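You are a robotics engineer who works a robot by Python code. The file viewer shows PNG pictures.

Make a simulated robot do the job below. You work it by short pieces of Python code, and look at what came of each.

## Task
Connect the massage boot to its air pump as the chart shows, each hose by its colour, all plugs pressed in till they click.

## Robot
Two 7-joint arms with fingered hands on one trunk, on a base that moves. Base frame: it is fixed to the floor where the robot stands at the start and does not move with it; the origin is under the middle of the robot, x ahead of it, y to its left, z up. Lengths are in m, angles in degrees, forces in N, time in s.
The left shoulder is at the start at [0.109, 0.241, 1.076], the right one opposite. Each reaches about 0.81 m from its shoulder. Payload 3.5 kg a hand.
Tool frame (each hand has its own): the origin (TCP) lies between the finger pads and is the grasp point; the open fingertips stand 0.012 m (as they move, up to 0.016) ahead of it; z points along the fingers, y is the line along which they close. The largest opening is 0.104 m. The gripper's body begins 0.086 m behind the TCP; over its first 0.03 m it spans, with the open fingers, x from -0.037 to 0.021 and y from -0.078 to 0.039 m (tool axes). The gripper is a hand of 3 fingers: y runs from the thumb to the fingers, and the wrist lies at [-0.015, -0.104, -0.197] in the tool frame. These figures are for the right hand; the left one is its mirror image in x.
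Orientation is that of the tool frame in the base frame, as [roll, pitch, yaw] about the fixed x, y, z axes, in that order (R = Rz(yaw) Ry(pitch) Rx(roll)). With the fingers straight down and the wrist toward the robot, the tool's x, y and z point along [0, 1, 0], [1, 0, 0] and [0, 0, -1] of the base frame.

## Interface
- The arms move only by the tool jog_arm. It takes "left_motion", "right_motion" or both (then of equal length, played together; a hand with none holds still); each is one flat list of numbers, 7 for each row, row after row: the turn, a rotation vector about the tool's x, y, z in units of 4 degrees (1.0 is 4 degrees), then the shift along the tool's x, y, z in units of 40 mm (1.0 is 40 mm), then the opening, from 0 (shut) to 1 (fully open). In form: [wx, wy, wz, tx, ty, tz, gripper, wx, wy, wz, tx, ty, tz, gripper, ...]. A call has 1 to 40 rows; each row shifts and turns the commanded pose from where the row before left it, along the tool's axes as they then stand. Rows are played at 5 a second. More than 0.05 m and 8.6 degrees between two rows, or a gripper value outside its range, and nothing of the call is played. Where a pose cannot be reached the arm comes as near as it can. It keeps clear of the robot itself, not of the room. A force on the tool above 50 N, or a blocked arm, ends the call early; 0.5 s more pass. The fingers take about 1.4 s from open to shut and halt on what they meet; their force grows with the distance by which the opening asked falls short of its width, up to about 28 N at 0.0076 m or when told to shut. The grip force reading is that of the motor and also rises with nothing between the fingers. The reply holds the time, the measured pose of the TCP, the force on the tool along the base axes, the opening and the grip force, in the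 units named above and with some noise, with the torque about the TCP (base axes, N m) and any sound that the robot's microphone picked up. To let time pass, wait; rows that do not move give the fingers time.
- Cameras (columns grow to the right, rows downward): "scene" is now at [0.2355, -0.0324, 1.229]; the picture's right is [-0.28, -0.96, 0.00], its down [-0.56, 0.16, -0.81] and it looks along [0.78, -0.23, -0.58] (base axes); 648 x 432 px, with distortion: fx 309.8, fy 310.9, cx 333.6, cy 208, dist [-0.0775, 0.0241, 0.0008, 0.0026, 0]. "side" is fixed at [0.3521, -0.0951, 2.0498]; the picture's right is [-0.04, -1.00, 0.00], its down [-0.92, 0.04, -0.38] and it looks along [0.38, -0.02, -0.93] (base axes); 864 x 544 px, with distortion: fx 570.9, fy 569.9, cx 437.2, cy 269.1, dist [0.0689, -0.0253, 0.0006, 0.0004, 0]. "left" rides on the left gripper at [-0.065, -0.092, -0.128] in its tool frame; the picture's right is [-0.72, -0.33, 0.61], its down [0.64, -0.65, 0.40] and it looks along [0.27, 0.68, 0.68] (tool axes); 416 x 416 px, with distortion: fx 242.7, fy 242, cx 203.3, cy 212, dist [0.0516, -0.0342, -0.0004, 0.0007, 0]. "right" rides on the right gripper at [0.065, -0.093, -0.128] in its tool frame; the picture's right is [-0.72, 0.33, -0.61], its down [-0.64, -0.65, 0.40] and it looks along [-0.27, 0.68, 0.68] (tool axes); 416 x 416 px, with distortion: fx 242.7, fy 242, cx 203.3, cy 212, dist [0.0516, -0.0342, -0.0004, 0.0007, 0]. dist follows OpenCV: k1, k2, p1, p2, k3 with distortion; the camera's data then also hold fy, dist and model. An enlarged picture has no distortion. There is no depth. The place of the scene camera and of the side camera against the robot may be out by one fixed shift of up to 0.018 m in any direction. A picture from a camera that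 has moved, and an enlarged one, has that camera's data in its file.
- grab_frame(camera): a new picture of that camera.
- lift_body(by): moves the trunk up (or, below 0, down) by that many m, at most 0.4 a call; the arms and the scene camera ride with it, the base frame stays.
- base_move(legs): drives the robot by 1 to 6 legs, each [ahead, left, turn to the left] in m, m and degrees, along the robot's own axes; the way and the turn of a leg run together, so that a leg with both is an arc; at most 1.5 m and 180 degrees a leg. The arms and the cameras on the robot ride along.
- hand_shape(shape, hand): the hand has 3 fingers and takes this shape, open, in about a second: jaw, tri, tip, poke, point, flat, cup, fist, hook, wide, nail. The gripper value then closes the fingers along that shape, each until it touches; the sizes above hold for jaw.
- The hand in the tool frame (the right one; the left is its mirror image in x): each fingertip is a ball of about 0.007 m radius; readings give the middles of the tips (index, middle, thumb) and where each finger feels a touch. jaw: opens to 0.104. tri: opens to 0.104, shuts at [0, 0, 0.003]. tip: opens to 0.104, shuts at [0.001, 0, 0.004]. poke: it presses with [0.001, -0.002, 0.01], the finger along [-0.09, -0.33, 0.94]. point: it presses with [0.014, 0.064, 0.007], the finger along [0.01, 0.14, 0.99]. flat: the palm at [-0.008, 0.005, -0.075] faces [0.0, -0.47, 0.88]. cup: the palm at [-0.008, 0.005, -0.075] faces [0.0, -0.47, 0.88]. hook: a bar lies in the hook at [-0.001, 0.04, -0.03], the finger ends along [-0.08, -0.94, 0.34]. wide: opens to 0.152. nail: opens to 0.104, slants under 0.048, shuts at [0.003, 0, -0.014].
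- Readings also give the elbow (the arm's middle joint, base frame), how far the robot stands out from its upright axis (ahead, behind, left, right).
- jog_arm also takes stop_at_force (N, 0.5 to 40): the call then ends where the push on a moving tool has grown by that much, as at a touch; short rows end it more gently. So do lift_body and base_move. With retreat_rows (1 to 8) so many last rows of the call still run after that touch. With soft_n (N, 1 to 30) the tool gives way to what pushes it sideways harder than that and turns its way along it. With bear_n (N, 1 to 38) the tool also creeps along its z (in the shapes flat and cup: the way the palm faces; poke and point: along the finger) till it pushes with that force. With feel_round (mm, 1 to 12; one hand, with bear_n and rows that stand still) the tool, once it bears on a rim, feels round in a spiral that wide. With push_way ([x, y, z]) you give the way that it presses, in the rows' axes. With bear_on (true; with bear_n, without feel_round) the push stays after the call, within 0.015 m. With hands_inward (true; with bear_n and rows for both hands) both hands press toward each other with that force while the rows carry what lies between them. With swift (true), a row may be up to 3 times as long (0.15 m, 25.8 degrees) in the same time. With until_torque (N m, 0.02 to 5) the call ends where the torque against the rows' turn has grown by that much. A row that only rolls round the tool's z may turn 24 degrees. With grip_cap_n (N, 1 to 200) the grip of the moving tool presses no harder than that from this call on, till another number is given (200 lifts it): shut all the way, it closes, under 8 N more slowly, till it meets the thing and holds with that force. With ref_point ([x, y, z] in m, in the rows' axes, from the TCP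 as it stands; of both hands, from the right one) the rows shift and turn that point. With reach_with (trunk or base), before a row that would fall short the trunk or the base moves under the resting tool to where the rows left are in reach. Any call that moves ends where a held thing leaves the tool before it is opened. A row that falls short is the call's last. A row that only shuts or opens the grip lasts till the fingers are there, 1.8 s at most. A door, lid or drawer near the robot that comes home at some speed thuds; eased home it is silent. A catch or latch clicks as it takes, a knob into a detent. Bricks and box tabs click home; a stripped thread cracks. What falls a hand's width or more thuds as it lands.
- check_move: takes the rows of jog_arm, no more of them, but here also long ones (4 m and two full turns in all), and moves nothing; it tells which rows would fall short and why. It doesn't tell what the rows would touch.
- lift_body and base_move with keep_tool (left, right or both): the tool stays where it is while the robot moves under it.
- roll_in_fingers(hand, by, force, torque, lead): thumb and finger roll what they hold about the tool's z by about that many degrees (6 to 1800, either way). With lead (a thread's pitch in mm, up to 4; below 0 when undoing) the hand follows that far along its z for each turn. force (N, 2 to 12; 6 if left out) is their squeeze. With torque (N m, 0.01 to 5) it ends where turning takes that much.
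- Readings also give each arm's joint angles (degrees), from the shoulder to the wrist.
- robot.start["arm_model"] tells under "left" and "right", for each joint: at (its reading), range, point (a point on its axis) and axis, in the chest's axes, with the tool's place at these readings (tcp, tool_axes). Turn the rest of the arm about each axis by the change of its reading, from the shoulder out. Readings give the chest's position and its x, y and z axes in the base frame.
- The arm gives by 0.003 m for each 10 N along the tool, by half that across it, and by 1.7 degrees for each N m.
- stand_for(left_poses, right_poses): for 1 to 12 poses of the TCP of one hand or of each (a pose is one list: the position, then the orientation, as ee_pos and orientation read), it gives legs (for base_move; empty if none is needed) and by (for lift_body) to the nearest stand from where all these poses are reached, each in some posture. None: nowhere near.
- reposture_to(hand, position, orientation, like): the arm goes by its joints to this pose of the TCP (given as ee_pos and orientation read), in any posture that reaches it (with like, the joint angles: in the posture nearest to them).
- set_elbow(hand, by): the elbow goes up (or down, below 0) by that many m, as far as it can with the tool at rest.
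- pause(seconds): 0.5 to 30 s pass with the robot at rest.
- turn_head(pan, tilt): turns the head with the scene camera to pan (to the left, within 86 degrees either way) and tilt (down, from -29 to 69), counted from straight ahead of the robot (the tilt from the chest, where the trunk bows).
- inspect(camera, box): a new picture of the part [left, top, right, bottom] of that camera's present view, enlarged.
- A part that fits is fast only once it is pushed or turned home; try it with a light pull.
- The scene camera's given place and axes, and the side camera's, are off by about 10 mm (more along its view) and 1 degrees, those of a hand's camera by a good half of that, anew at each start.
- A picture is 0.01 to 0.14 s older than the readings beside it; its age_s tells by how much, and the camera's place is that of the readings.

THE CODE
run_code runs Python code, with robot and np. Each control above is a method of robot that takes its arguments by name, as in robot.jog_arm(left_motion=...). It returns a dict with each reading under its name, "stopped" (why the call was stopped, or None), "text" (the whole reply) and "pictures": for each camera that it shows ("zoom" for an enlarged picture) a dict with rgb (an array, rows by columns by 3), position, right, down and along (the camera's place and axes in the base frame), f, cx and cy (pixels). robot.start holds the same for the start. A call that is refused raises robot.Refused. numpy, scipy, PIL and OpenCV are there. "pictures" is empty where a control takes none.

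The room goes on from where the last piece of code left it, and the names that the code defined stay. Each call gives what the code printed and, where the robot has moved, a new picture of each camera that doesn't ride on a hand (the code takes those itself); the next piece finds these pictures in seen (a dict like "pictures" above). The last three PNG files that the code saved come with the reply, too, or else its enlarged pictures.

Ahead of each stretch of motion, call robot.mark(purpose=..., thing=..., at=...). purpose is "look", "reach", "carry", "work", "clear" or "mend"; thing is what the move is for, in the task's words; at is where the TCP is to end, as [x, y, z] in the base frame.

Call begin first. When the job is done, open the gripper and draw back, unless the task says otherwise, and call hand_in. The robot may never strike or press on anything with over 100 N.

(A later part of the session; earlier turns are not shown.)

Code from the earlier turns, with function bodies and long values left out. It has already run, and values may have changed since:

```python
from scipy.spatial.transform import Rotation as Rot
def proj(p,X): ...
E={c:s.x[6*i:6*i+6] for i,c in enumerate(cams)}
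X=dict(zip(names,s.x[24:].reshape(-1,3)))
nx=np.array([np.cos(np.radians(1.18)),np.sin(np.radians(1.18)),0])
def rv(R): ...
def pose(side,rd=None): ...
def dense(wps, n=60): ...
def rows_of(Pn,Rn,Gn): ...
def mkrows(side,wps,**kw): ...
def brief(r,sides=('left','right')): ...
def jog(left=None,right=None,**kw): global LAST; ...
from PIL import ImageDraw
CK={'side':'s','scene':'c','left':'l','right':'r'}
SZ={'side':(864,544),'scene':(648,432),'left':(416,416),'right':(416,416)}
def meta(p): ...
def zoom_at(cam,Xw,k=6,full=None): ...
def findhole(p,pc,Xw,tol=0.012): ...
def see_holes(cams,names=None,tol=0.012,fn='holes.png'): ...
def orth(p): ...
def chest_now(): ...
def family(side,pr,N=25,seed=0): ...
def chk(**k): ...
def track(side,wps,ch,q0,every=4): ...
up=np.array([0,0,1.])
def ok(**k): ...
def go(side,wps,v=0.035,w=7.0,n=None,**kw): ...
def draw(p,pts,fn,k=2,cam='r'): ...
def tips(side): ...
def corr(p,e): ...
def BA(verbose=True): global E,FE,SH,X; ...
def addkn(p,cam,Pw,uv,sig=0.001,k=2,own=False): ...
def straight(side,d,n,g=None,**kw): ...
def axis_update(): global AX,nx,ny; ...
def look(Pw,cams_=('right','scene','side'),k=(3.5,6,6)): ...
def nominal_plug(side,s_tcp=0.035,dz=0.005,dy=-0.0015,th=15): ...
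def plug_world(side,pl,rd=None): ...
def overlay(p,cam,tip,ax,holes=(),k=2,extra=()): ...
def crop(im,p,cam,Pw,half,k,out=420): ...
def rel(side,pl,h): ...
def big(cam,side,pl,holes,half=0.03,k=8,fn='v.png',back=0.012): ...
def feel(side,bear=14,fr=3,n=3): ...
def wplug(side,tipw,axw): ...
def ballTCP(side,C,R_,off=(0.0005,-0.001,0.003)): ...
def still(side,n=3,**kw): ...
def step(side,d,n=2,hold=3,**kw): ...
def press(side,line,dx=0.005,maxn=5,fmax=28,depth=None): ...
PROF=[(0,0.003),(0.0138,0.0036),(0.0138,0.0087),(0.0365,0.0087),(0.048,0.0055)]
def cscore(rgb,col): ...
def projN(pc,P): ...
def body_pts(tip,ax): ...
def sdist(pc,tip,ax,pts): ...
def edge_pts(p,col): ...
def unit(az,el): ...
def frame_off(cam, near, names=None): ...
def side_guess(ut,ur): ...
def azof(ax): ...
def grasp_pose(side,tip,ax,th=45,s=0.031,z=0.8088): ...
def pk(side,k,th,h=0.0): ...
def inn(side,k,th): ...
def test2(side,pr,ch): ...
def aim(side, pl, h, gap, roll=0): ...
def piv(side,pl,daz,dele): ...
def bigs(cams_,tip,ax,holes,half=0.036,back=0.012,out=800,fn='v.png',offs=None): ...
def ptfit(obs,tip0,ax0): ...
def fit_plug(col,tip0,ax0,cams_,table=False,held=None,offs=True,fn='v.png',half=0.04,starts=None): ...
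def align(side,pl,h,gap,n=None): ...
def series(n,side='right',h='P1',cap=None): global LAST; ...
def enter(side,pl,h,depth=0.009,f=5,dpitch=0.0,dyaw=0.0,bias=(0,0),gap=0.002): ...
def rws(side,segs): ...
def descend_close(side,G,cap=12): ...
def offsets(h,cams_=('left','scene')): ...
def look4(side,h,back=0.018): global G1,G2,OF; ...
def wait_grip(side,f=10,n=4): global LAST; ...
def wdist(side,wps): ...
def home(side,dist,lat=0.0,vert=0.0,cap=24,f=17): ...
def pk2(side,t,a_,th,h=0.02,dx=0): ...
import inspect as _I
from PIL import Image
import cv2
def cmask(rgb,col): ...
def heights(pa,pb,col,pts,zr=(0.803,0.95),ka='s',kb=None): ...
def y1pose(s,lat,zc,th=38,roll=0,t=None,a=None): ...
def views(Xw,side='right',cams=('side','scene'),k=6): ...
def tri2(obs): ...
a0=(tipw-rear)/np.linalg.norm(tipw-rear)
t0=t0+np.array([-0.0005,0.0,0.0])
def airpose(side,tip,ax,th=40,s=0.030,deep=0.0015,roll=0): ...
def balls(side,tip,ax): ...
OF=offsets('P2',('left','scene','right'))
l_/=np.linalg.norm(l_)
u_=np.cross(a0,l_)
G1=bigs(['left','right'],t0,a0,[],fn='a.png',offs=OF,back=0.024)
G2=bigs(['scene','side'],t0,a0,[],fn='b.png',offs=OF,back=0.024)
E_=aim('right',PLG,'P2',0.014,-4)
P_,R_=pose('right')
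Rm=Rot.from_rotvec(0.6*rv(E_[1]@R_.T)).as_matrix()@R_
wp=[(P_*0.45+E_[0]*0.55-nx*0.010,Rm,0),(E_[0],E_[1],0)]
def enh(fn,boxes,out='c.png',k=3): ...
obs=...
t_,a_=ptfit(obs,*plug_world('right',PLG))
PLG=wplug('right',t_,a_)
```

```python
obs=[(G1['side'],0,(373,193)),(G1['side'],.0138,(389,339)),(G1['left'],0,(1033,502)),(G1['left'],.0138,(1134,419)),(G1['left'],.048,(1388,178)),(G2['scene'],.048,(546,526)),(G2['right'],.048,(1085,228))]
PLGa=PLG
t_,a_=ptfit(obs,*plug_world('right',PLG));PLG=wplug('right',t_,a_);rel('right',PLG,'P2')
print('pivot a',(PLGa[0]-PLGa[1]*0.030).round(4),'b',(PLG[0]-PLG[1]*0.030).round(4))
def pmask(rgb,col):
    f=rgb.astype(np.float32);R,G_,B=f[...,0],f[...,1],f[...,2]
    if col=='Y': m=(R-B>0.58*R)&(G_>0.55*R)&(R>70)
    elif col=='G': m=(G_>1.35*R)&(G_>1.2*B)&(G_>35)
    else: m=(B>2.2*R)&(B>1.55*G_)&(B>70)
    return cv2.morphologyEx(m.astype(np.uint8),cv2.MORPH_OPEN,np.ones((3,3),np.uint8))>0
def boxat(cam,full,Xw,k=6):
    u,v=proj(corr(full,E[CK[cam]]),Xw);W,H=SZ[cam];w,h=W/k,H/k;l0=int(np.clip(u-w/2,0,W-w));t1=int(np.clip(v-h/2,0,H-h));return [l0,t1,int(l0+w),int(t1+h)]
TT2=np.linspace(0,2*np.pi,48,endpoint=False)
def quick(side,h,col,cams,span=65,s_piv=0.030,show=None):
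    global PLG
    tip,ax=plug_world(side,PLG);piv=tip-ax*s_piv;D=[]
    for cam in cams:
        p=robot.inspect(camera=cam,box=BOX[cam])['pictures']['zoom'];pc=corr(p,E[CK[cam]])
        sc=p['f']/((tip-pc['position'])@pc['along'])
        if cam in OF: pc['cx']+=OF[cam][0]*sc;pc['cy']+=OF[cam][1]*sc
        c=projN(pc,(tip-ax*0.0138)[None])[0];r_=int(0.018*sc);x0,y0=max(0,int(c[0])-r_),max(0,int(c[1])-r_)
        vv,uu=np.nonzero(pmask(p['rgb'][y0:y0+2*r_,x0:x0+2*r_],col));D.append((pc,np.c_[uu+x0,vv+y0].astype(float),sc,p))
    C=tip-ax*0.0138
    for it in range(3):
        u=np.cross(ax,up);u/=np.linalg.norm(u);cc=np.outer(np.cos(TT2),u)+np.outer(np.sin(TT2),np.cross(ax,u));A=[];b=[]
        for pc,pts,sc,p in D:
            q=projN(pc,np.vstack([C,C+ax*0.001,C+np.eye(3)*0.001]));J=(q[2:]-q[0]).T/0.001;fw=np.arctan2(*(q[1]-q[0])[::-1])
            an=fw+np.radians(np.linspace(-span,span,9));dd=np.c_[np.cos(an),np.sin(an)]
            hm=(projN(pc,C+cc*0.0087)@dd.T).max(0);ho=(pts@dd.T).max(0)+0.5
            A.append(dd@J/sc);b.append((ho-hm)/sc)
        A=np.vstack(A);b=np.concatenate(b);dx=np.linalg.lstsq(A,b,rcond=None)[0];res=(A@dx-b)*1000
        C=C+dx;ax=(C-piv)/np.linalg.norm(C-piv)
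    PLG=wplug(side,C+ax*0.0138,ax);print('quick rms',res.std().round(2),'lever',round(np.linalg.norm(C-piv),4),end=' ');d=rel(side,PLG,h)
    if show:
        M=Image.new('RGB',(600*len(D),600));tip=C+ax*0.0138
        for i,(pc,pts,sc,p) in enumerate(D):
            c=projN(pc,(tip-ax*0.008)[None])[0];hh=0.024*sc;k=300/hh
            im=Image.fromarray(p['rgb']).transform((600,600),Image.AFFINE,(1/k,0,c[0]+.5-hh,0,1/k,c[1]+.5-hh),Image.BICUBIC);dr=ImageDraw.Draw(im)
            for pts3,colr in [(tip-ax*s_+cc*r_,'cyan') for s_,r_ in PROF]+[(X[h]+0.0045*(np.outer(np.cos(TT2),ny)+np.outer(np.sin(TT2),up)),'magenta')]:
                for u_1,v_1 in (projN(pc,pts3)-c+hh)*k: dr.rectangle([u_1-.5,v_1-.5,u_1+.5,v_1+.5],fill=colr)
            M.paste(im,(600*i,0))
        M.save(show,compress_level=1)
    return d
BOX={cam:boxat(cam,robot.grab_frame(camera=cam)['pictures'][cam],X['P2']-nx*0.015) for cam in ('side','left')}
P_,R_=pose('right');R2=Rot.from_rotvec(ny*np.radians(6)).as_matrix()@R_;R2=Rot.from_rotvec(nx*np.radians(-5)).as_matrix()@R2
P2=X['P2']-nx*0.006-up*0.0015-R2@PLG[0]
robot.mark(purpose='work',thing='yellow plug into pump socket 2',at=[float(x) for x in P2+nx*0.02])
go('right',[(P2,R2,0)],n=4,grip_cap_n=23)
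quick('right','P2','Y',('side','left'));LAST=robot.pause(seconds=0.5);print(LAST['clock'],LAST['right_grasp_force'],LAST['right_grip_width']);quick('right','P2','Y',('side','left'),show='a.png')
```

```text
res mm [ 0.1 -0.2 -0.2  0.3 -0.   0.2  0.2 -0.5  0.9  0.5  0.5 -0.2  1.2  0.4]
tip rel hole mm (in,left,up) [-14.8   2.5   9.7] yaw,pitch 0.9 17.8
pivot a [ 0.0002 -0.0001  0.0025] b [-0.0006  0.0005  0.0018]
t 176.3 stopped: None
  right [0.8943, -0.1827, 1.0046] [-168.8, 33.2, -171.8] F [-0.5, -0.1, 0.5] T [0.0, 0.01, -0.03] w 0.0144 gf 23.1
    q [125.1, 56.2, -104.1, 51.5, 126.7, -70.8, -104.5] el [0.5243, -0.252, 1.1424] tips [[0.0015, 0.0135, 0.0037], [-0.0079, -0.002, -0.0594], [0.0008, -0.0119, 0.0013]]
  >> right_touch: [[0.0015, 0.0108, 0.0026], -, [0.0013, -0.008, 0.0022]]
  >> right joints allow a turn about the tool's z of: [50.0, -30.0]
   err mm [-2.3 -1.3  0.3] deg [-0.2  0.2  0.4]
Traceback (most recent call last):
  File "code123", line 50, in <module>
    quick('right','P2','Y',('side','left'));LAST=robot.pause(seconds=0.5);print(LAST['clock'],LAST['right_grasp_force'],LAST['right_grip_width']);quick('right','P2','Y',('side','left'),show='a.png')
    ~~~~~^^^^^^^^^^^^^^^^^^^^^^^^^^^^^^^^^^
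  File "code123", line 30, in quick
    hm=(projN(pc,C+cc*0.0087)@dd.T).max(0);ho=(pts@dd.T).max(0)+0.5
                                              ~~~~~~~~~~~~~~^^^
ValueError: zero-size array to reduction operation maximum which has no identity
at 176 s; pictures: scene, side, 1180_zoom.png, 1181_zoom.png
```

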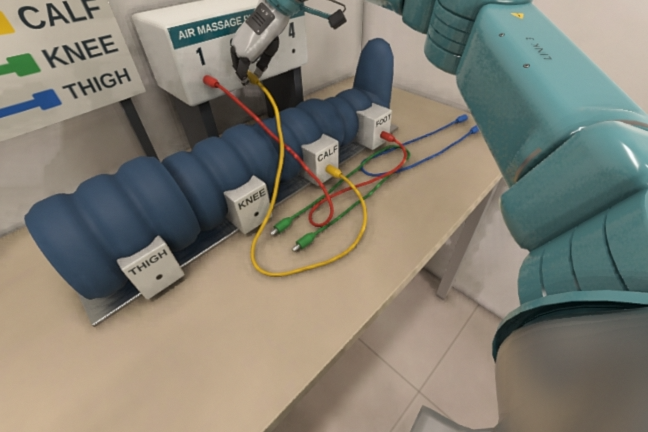

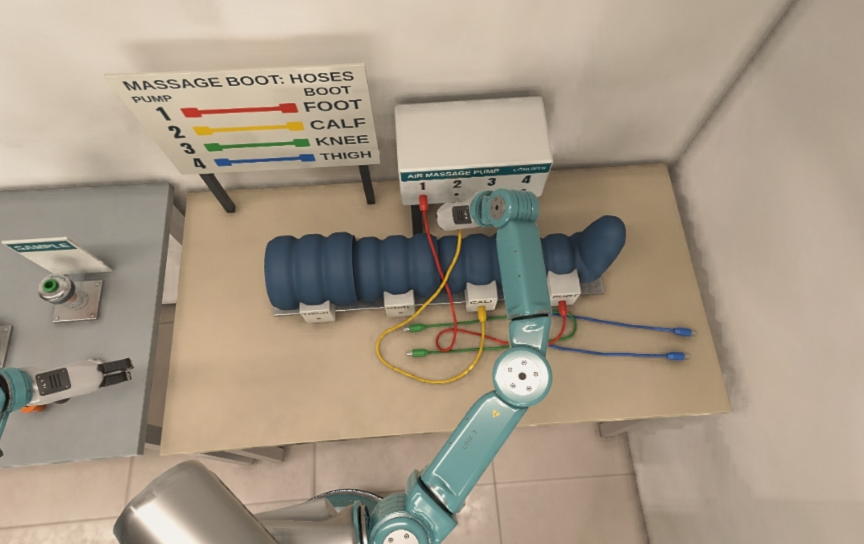

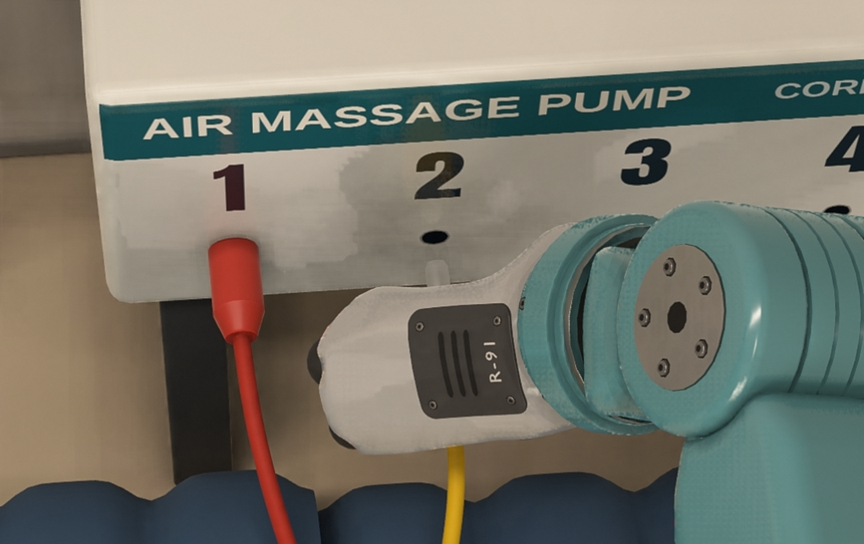

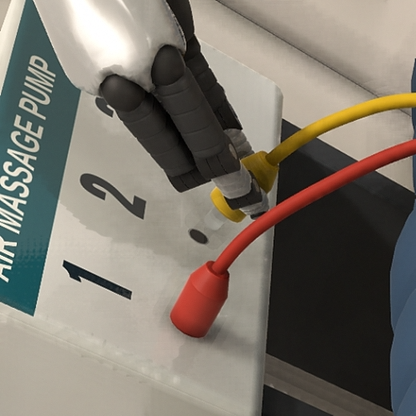

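```python
src=_I.getsource(quick)
src=src.replace("if cam in OF:","if cam in OF and cam!='side':").replace("        for pc,pts,sc,p in D:\n            q=projN","        A.append(ny[None]*0.3);b.append(np.array([0.3*(C0-C)@ny]))\n        for pc,pts,sc,p in D:\n            if len(pts)<50: continue\n            q=projN").replace("    C=tip-ax*0.0138\n    for it","    C=tip-ax*0.0138;C0=C.copy()\n    for it")
exec(src);QSRC=src
quick('right','P2','Y',('side','left'));LAST=robot.pause(seconds=0.5);print(LAST['clock'],LAST['right_grasp_force'],LAST['right_grip_width'],LAST['right_fingertips']);quick('right','P2','Y',('side','left'),show='a.png')
```

```text
quick rms 0.2 lever 0.0146 tip rel hole mm (in,left,up) [-9.6 -1.  -3.6] yaw,pitch 2.6 7.7
177.3 22.8 0.0144 [[0.0015, 0.0135, 0.0037], [-0.0079, -0.002, -0.0594], [0.0008, -0.0119, 0.0013]]
quick rms 0.21 lever 0.0159 tip rel hole mm (in,left,up) [-9.6 -0.9 -3.7] yaw,pitch 2.6 7.7
at 177 s; pictures: scene, side, a.png
```

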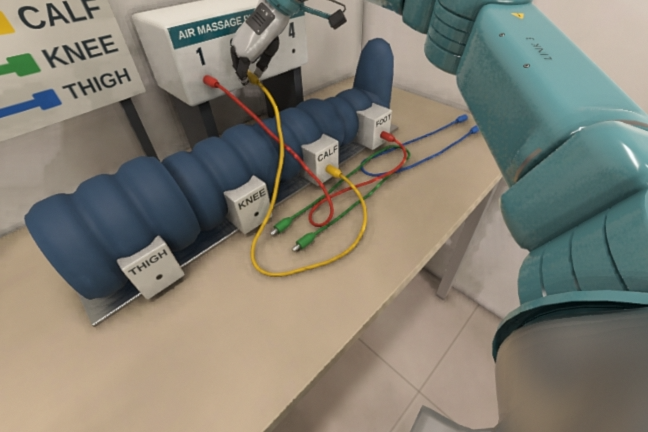

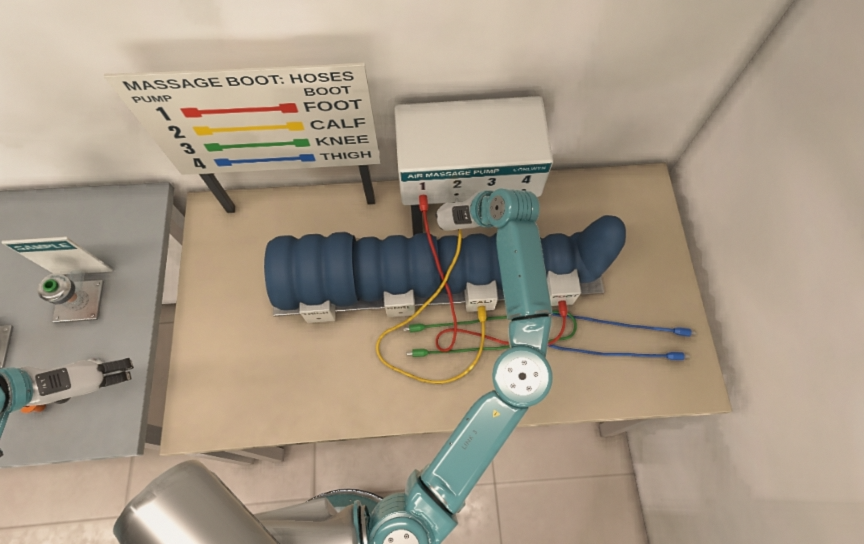

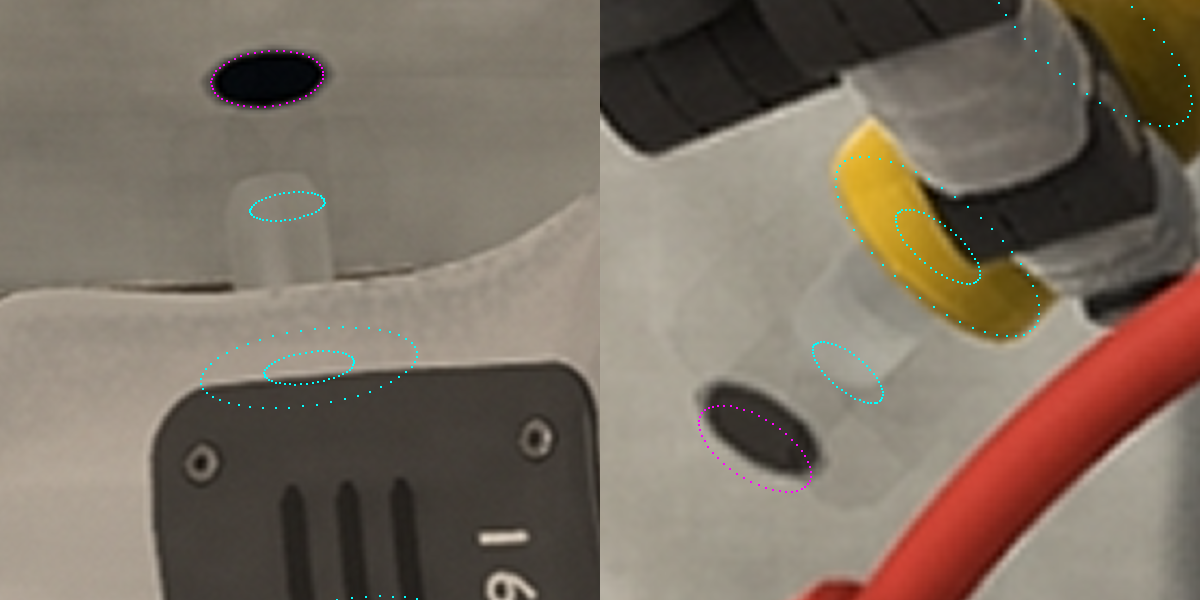

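```python
look4('right','P2');quick('right','P2','Y',('side','left'));look4('right','P2')
```

```text
left frame offset mm [ 0.2 -2. ] n 3 spread [0.3 0.3]
scene frame offset mm [0.2 0.1] n 3 spread [0.1 0. ]
quick rms 0.23 lever 0.0179 tip rel hole mm (in,left,up) [-7.8 -1.  -4.2] yaw,pitch 2.3 6.3
left frame offset mm [ 0.2 -2. ] n 3 spread [0.3 0.3]
scene frame offset mm [0.2 0.1] n 3 spread [0.1 0. ]
at 177 s; pictures: a.png, b.png
```

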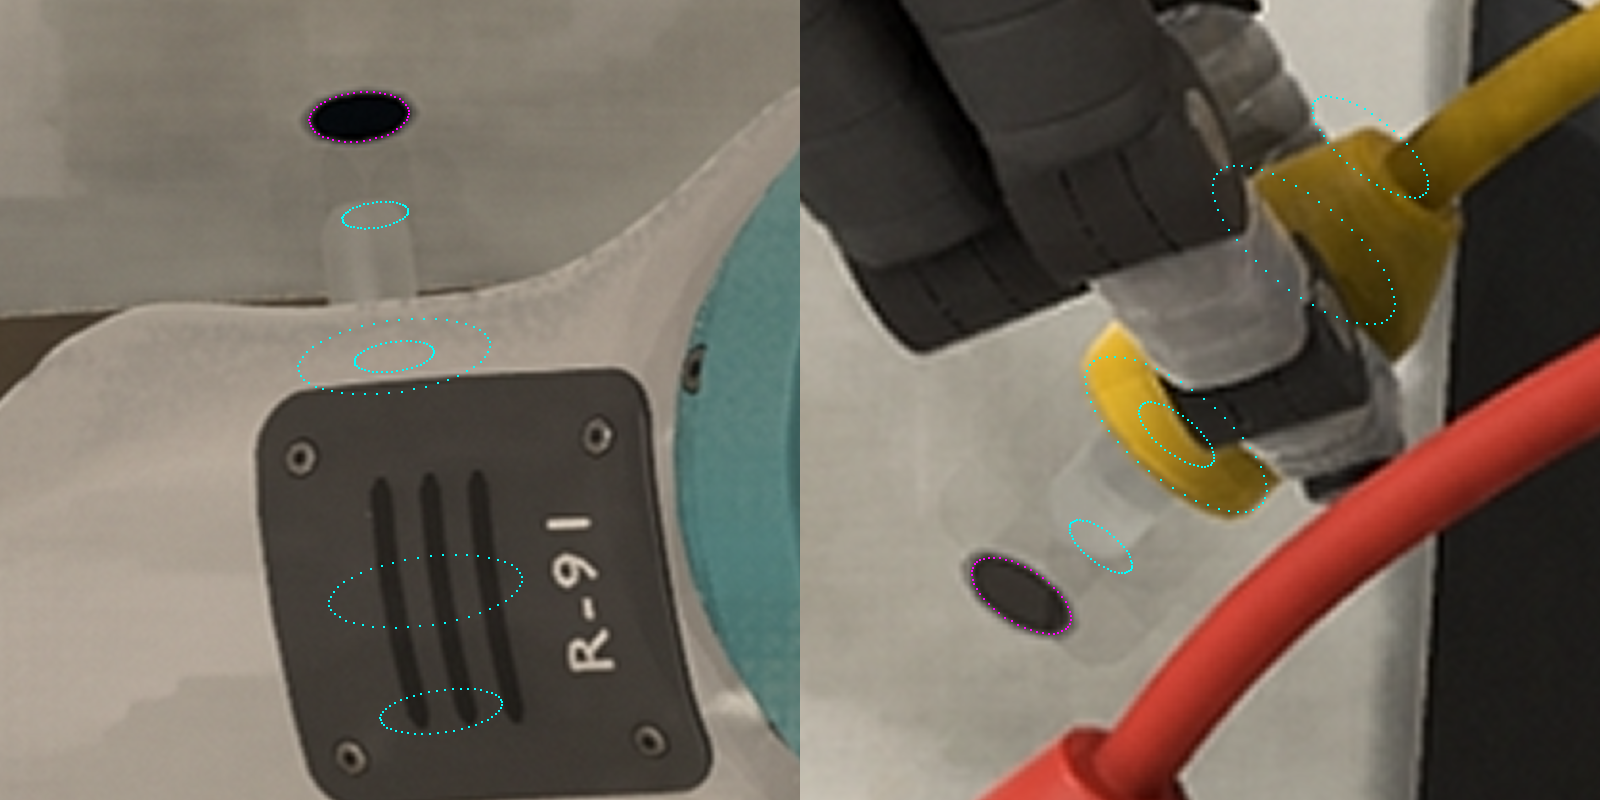

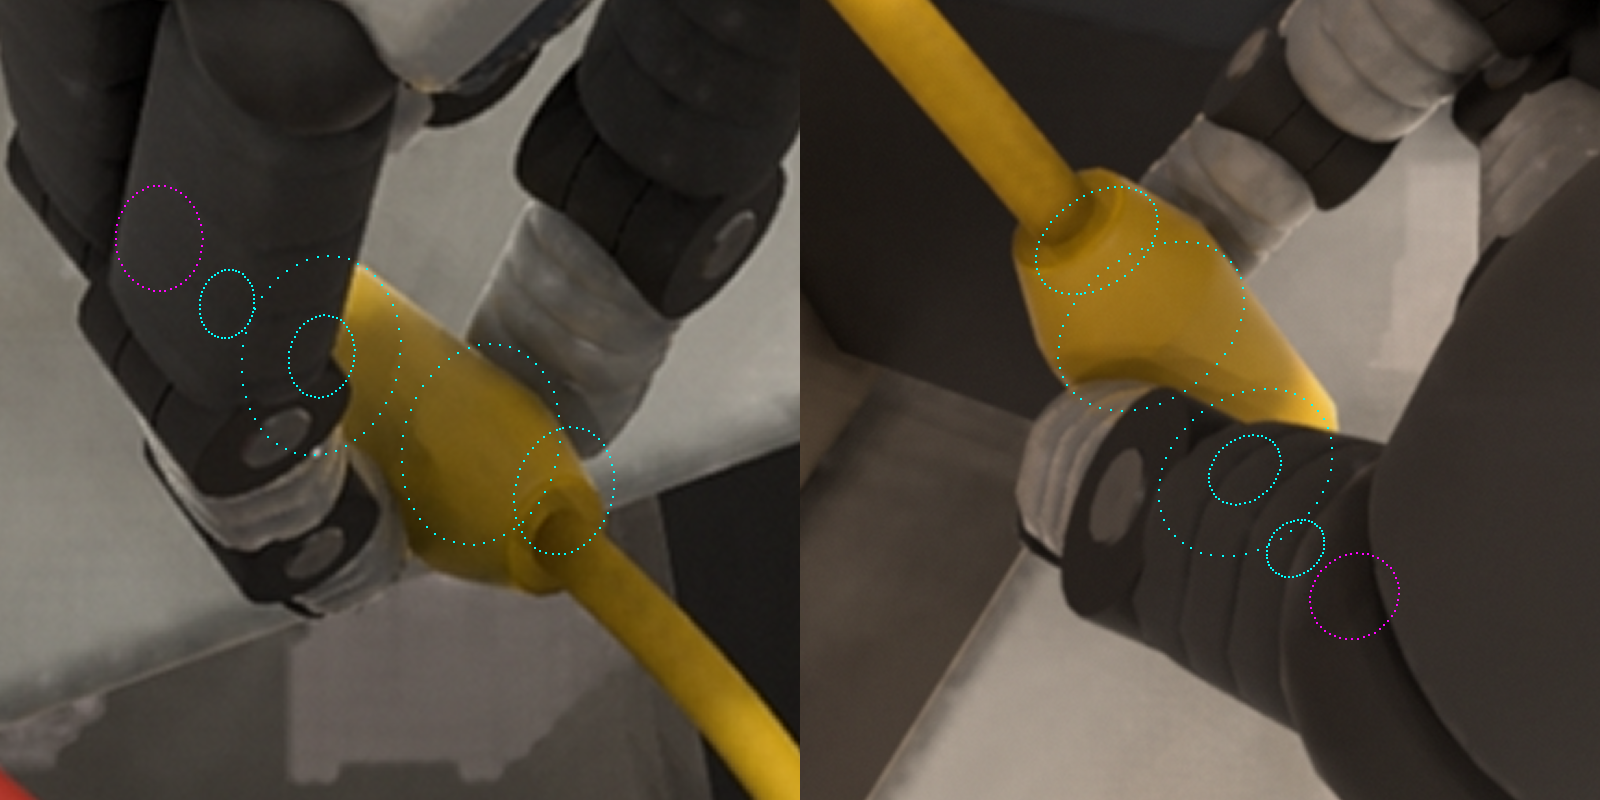

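```python
obs=[(G1['side'],0,(364,209)),(G1['side'],0.009,(372,300)),(G1['left'],0,(1083,531)),(G1['left'],.0138,(1175,433)),(G1['left'],.048,(1400,178)),(G2['scene'],.048,(556,533)),(G2['right'],.048,(1070,218))]
t_,a_=ptfit(obs,*plug_world('right',PLG));PLG=wplug('right',t_,a_);d=rel('right',PLG,'P2');print((PLG[0]-PLG[1]*0.030).round(4))
mv=nx*(-0.0025-d[0])+ny*(0-d[1])+up*(0.0002-d[2])
jog(right=rws('right',[(mv*0.6,1),(mv*0.4,1),(nx*0,2)]));rel('right',PLG,'P2');look4('right','P2')
```

```text
res mm [ 0.1  0.1  0.4  0.6 -0.3  0.4 -0.4  0.2  0.4 -0.   0.1 -0.1  0.4  0.1]
tip rel hole mm (in,left,up) [-8.5  0.1 -2. ] yaw,pitch 1.9 12.8
[0.0002 0.002  0.0025]
t 178.1 stopped: None
  right [0.9008, -0.1811, 1.0064] [-168.8, 33.2, -171.9] F [-0.3, 0.5, -1.0] T [0.0, -0.05, 0.01] w 0.0144 gf 22.6
    q [124.4, 54.2, -103.5, 47.8, 127.2, -71.9, -105.8] el [0.5319, -0.2431, 1.1409] tips [[0.0015, 0.0135, 0.0037], [-0.0079, -0.002, -0.0594], [0.0008, -0.0119, 0.0013]]
  >> left_mean force: [-0.08, 0.04, -0.03]
  >> right_mean force: [-0.36, 0.11, 0.06]
  >> right_touch: [[0.0019, 0.0104, 0.0028], -, [0.0007, -0.0066, 0.0013]]
  >> right joints allow a turn about the tool's z of: [50.0, -20.0]
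tip rel hole mm (in,left,up) [-2.1  1.4 -0.3] yaw,pitch 1.8 12.6
left frame offset mm [ 0.4 -1.3] n 3 spread [0.2 0.1]
scene frame offset mm [0.2 0.1] n 3 spread [0.1 0.1]
at 178 s; pictures: scene, side, a.png, b.png
```

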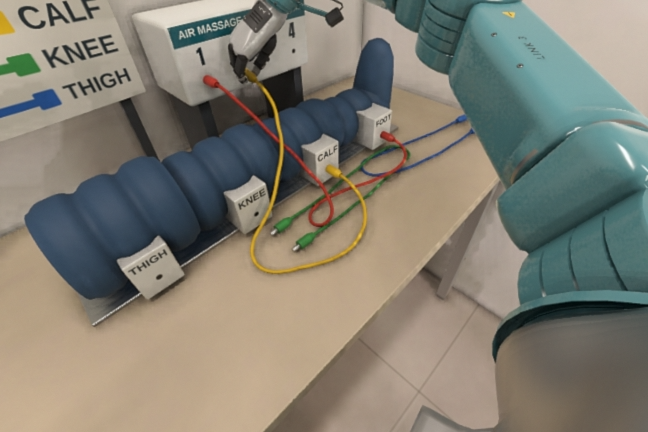

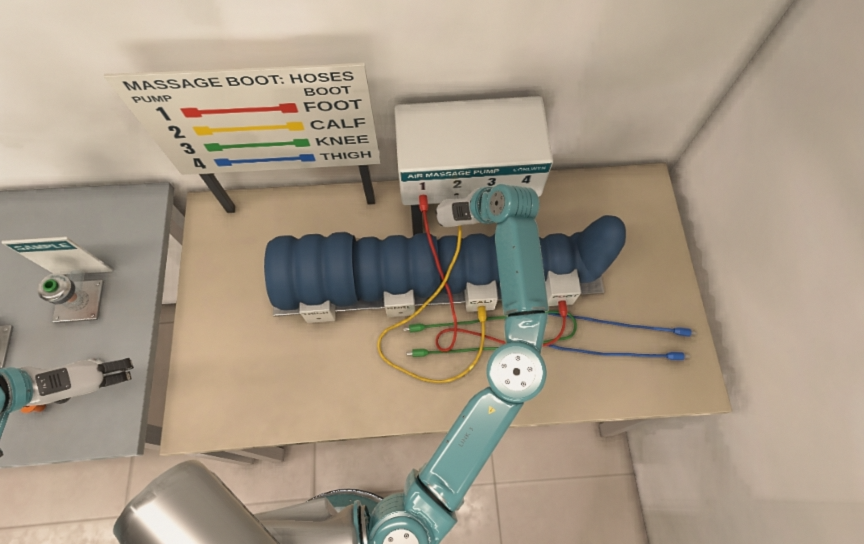

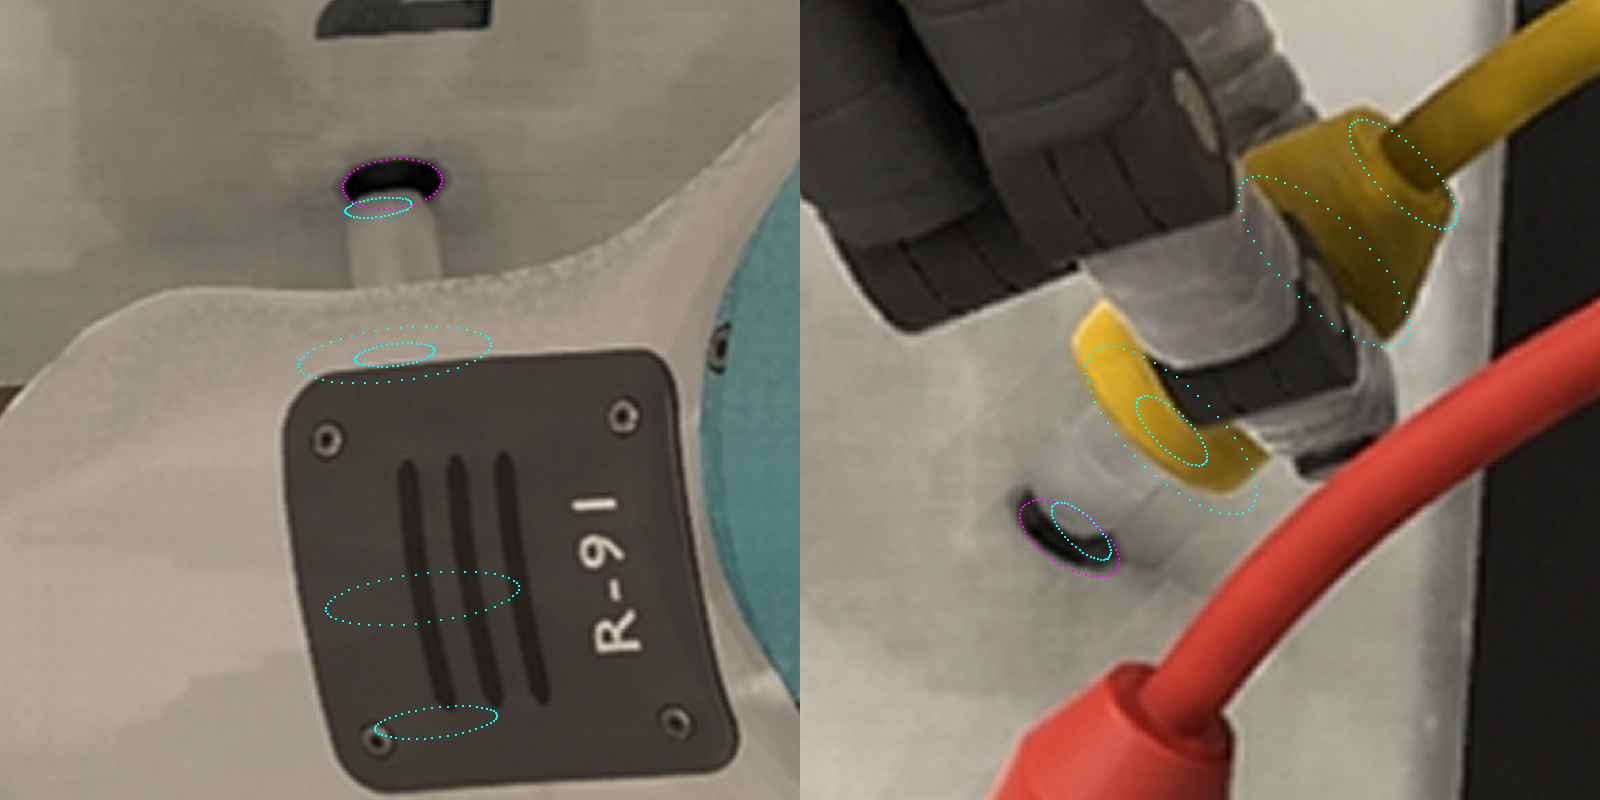

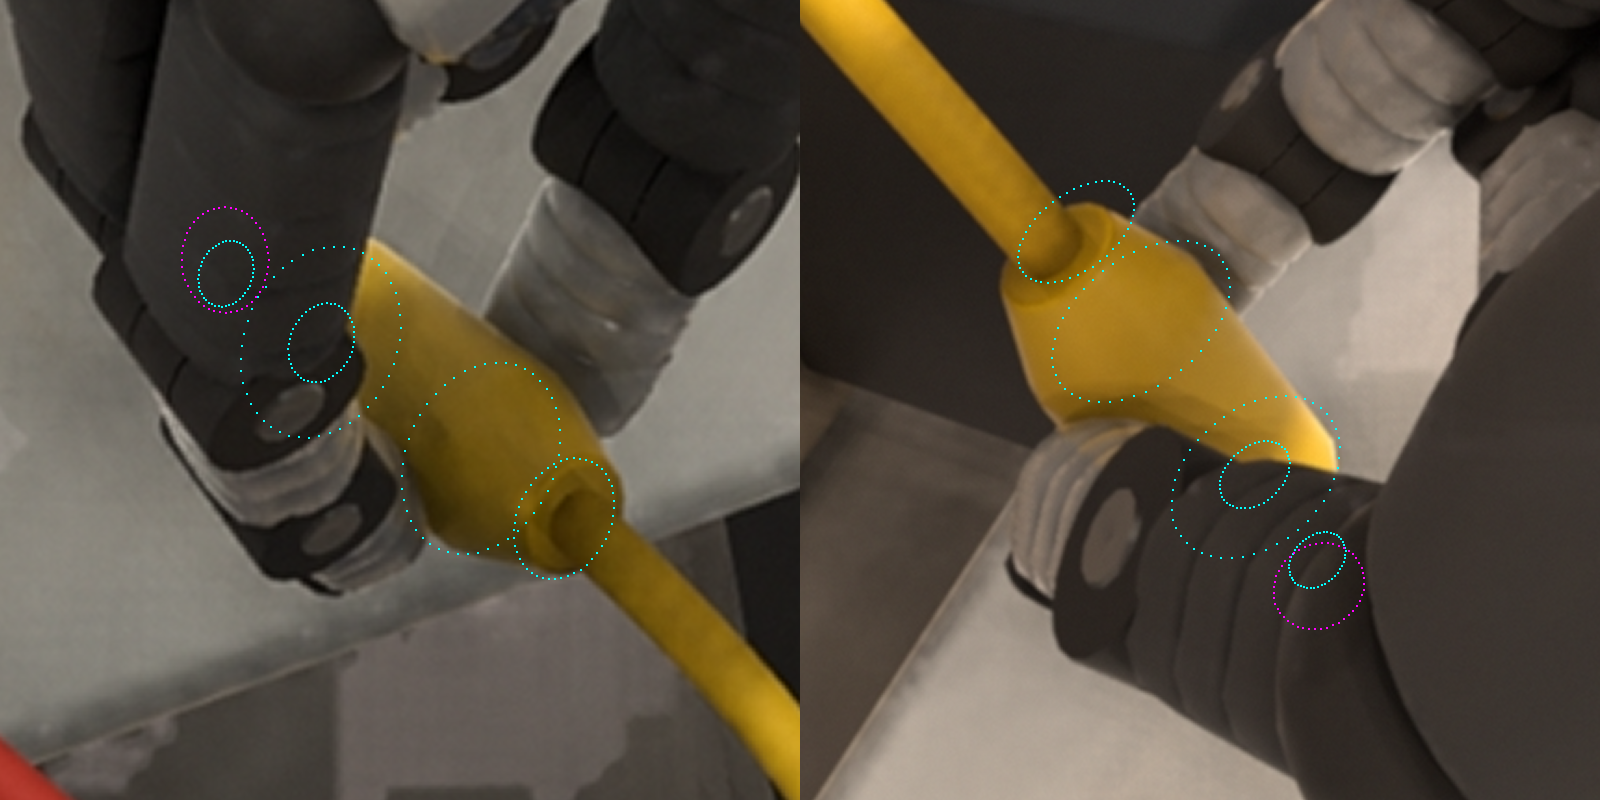

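```python
obs=[(G1['side'],0,(388,198)),(G1['side'],0.008,(396,280)),(G1['left'],.0138,(1159,413)),(G1['left'],.048,(1395,162)),(G2['scene'],.048,(573,513))]
t_,a_=ptfit(obs,*plug_world('right',PLG));PLG=wplug('right',t_,a_);d=rel('right',PLG,'P2')
if abs(d[1])<0.0009 and abs(d[2])<0.0011:
    fw=nx*(0.0028-d[0])+up*(-d[2]*0.5+0.0004)-ny*d[1]*0.5
    jog(right=rws('right',[(fw,3),(nx*0,2)]),stop_at_force=4);rel('right',PLG,'P2');look4('right','P2')
```

```text
res mm [-0.   0.1  0.2  0.4 -0.3  0.2  0.2  0.2  0.  -0.4]
tip rel hole mm (in,left,up) [-2.4  0.7  1.7] yaw,pitch 2.3 14.3
at 178 s; pictures: none, as the robot has not moved
```

```python
look4('right','P2')
enh('a.png',[(300,130,480,310,40,190),(990,400,1200,610,60,200)],k=4)
```

```text
left frame offset mm [ 0.4 -1.2] n 3 spread [0.2 0.1]
scene frame offset mm [0.2 0.1] n 3 spread [0.1 0.1]
at 178 s; pictures: a.png, b.png, c.png
```

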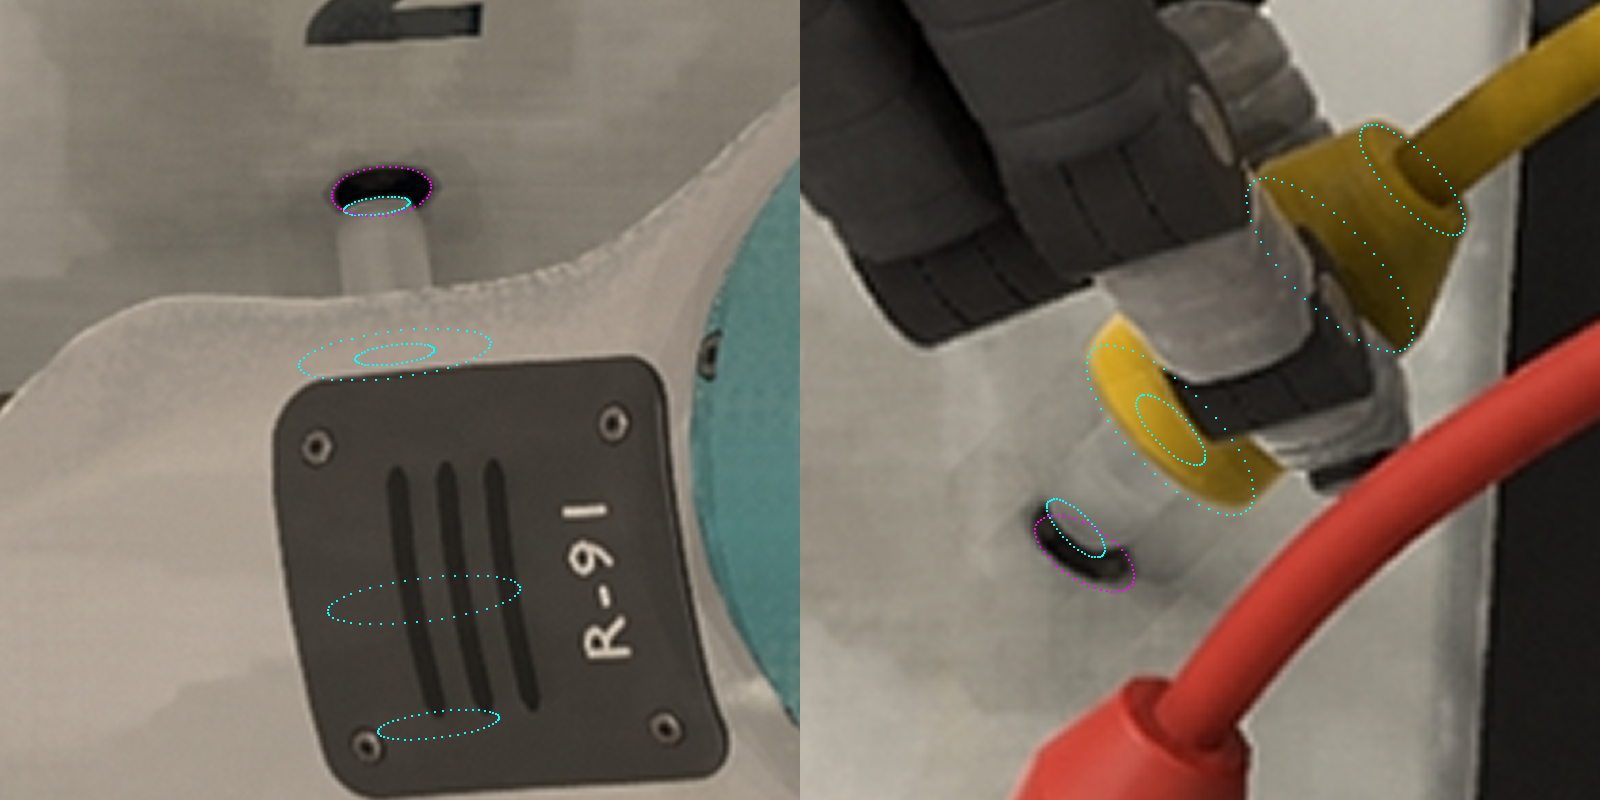

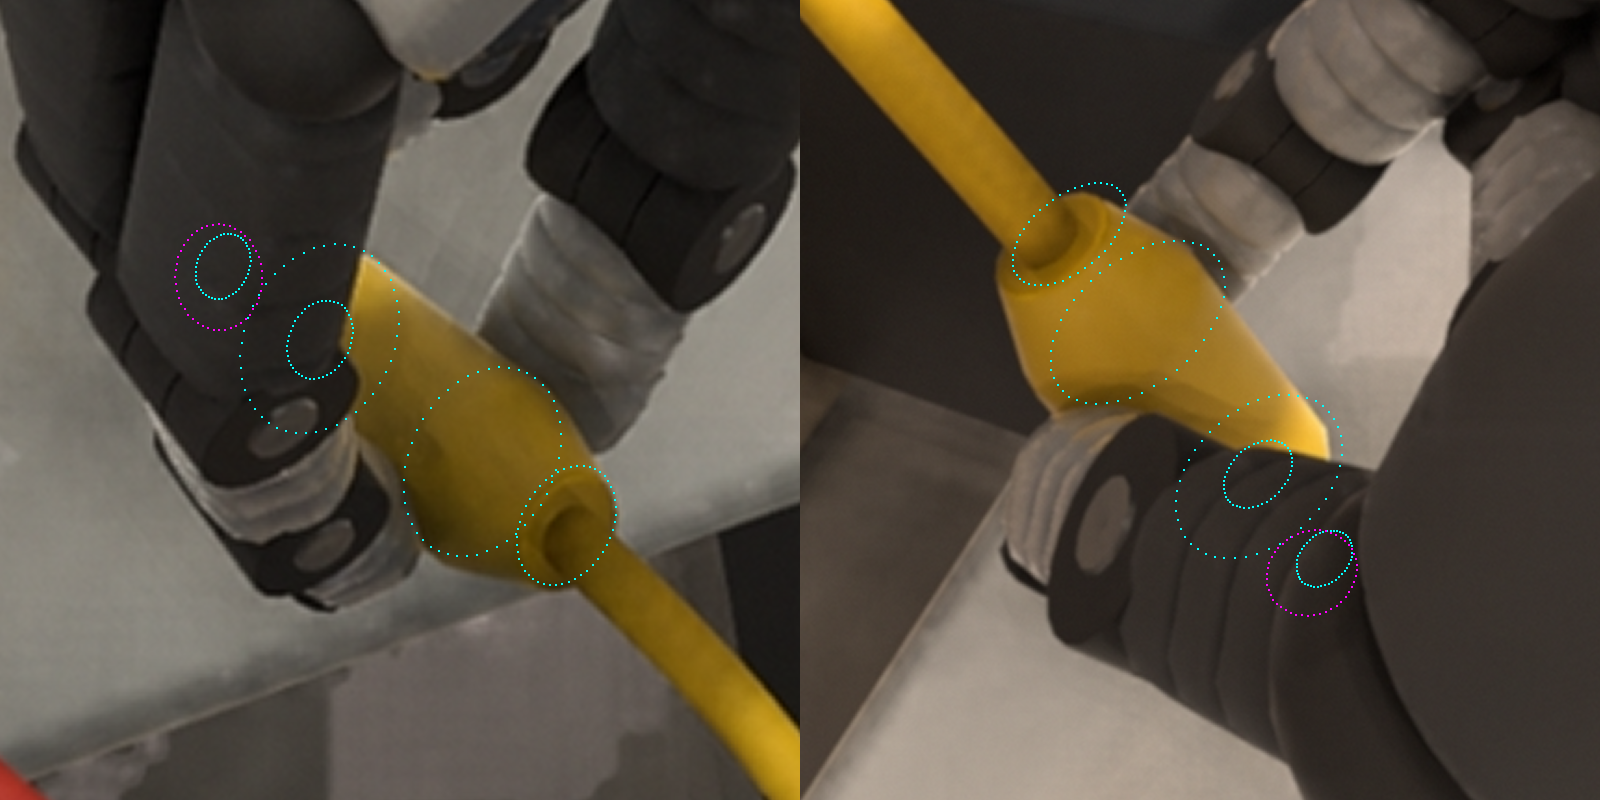

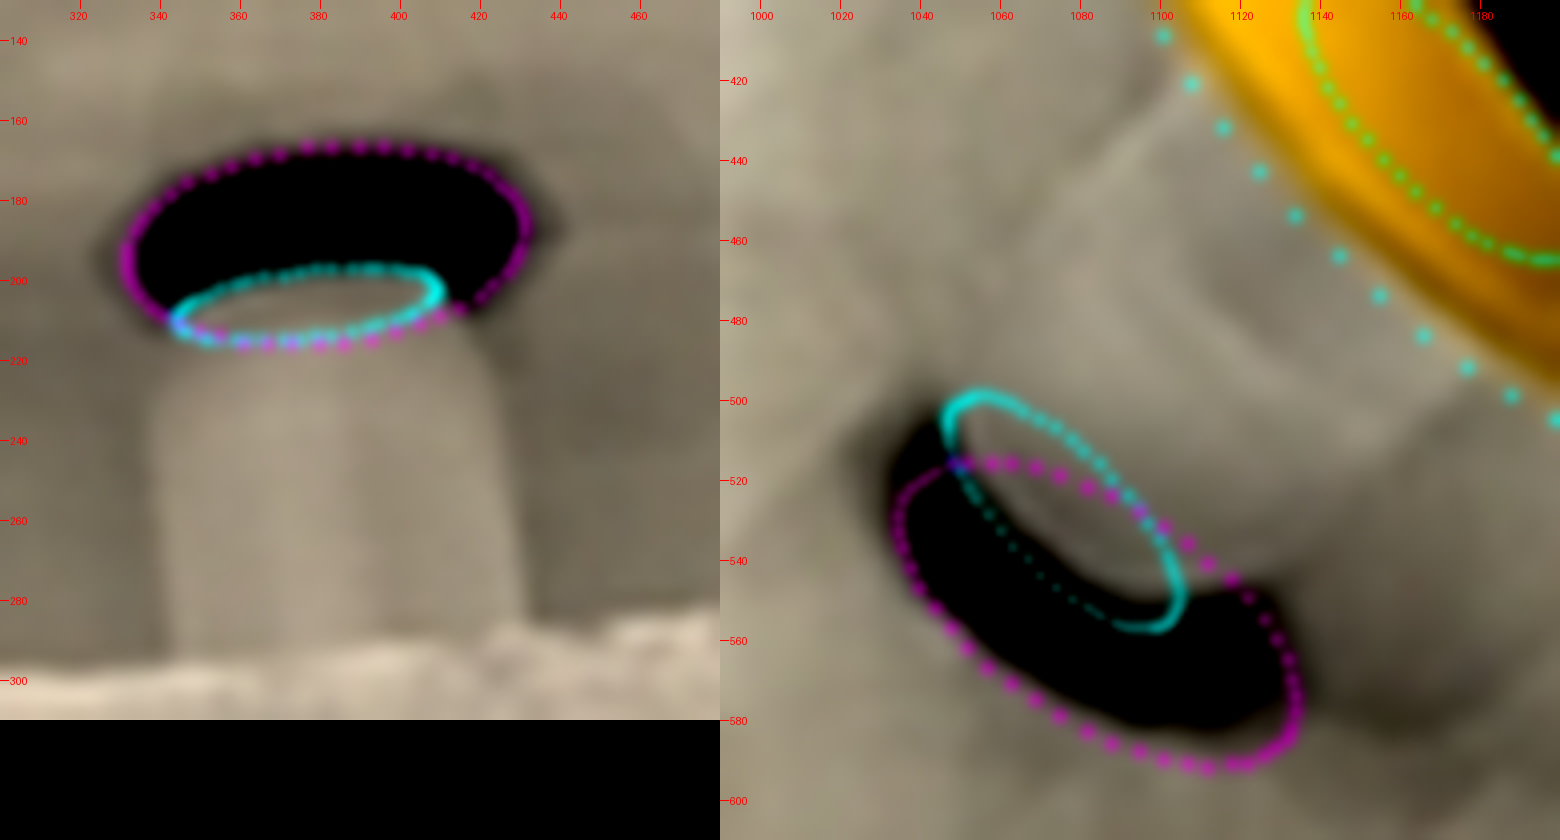

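```python
jog(right=rws('right',[(nx*0.001-up*0.0008-ny*0.0005,1),(nx*0.0042+up*0.0003,3),(nx*0,2)]),stop_at_force=4);rel('right',PLG,'P2');look4('right','P2')
```

```text
t 180.5 stopped: stopped in row 6 (right hand): the force on the tool changed by as much as was asked; the commanded pose now lies on the row's line, as far along as the tool got
  right [0.9047, -0.1804, 1.0048] [-168.9, 33.3, -171.7] F [-1.4, 2.2, -1.5] T [0.02, 0.05, 0.0] w 0.0141 gf 22.6
    q [123.6, 52.7, -103.0, 44.9, 127.6, -72.7, -107.2] el [0.5375, -0.2356, 1.1382] tips [[-0.0007, 0.0136, 0.0043], [-0.0079, -0.002, -0.0594], [0.0021, -0.0123, 0.0017]]
  >> left_mean force: [0.36, 0.02, -0.14]
  >> right_mean force: [-2.84, 1.68, -0.96]
  >> right_touch: [[0.0012, 0.01, 0.0031], -, [0.0022, -0.0079, 0.0014]]
  >> right joints allow a turn about the tool's z of: [50.0, -20.0]
  >> stopped in row 6 (right hand): the force on the tool changed by as much as was asked; the commanded pose now lies on the row's line, as far along as the tool got
tip rel hole mm (in,left,up) [1.5 1.4 0.1] yaw,pitch 2.5 14.4
left frame offset mm [ 1.9 -1.2] n 4 spread [0.6 0.4]
scene frame offset mm [0.2 0.1] n 3 spread [0.1 0. ]
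at 182 s; pictures: scene, side, a.png, b.png
```

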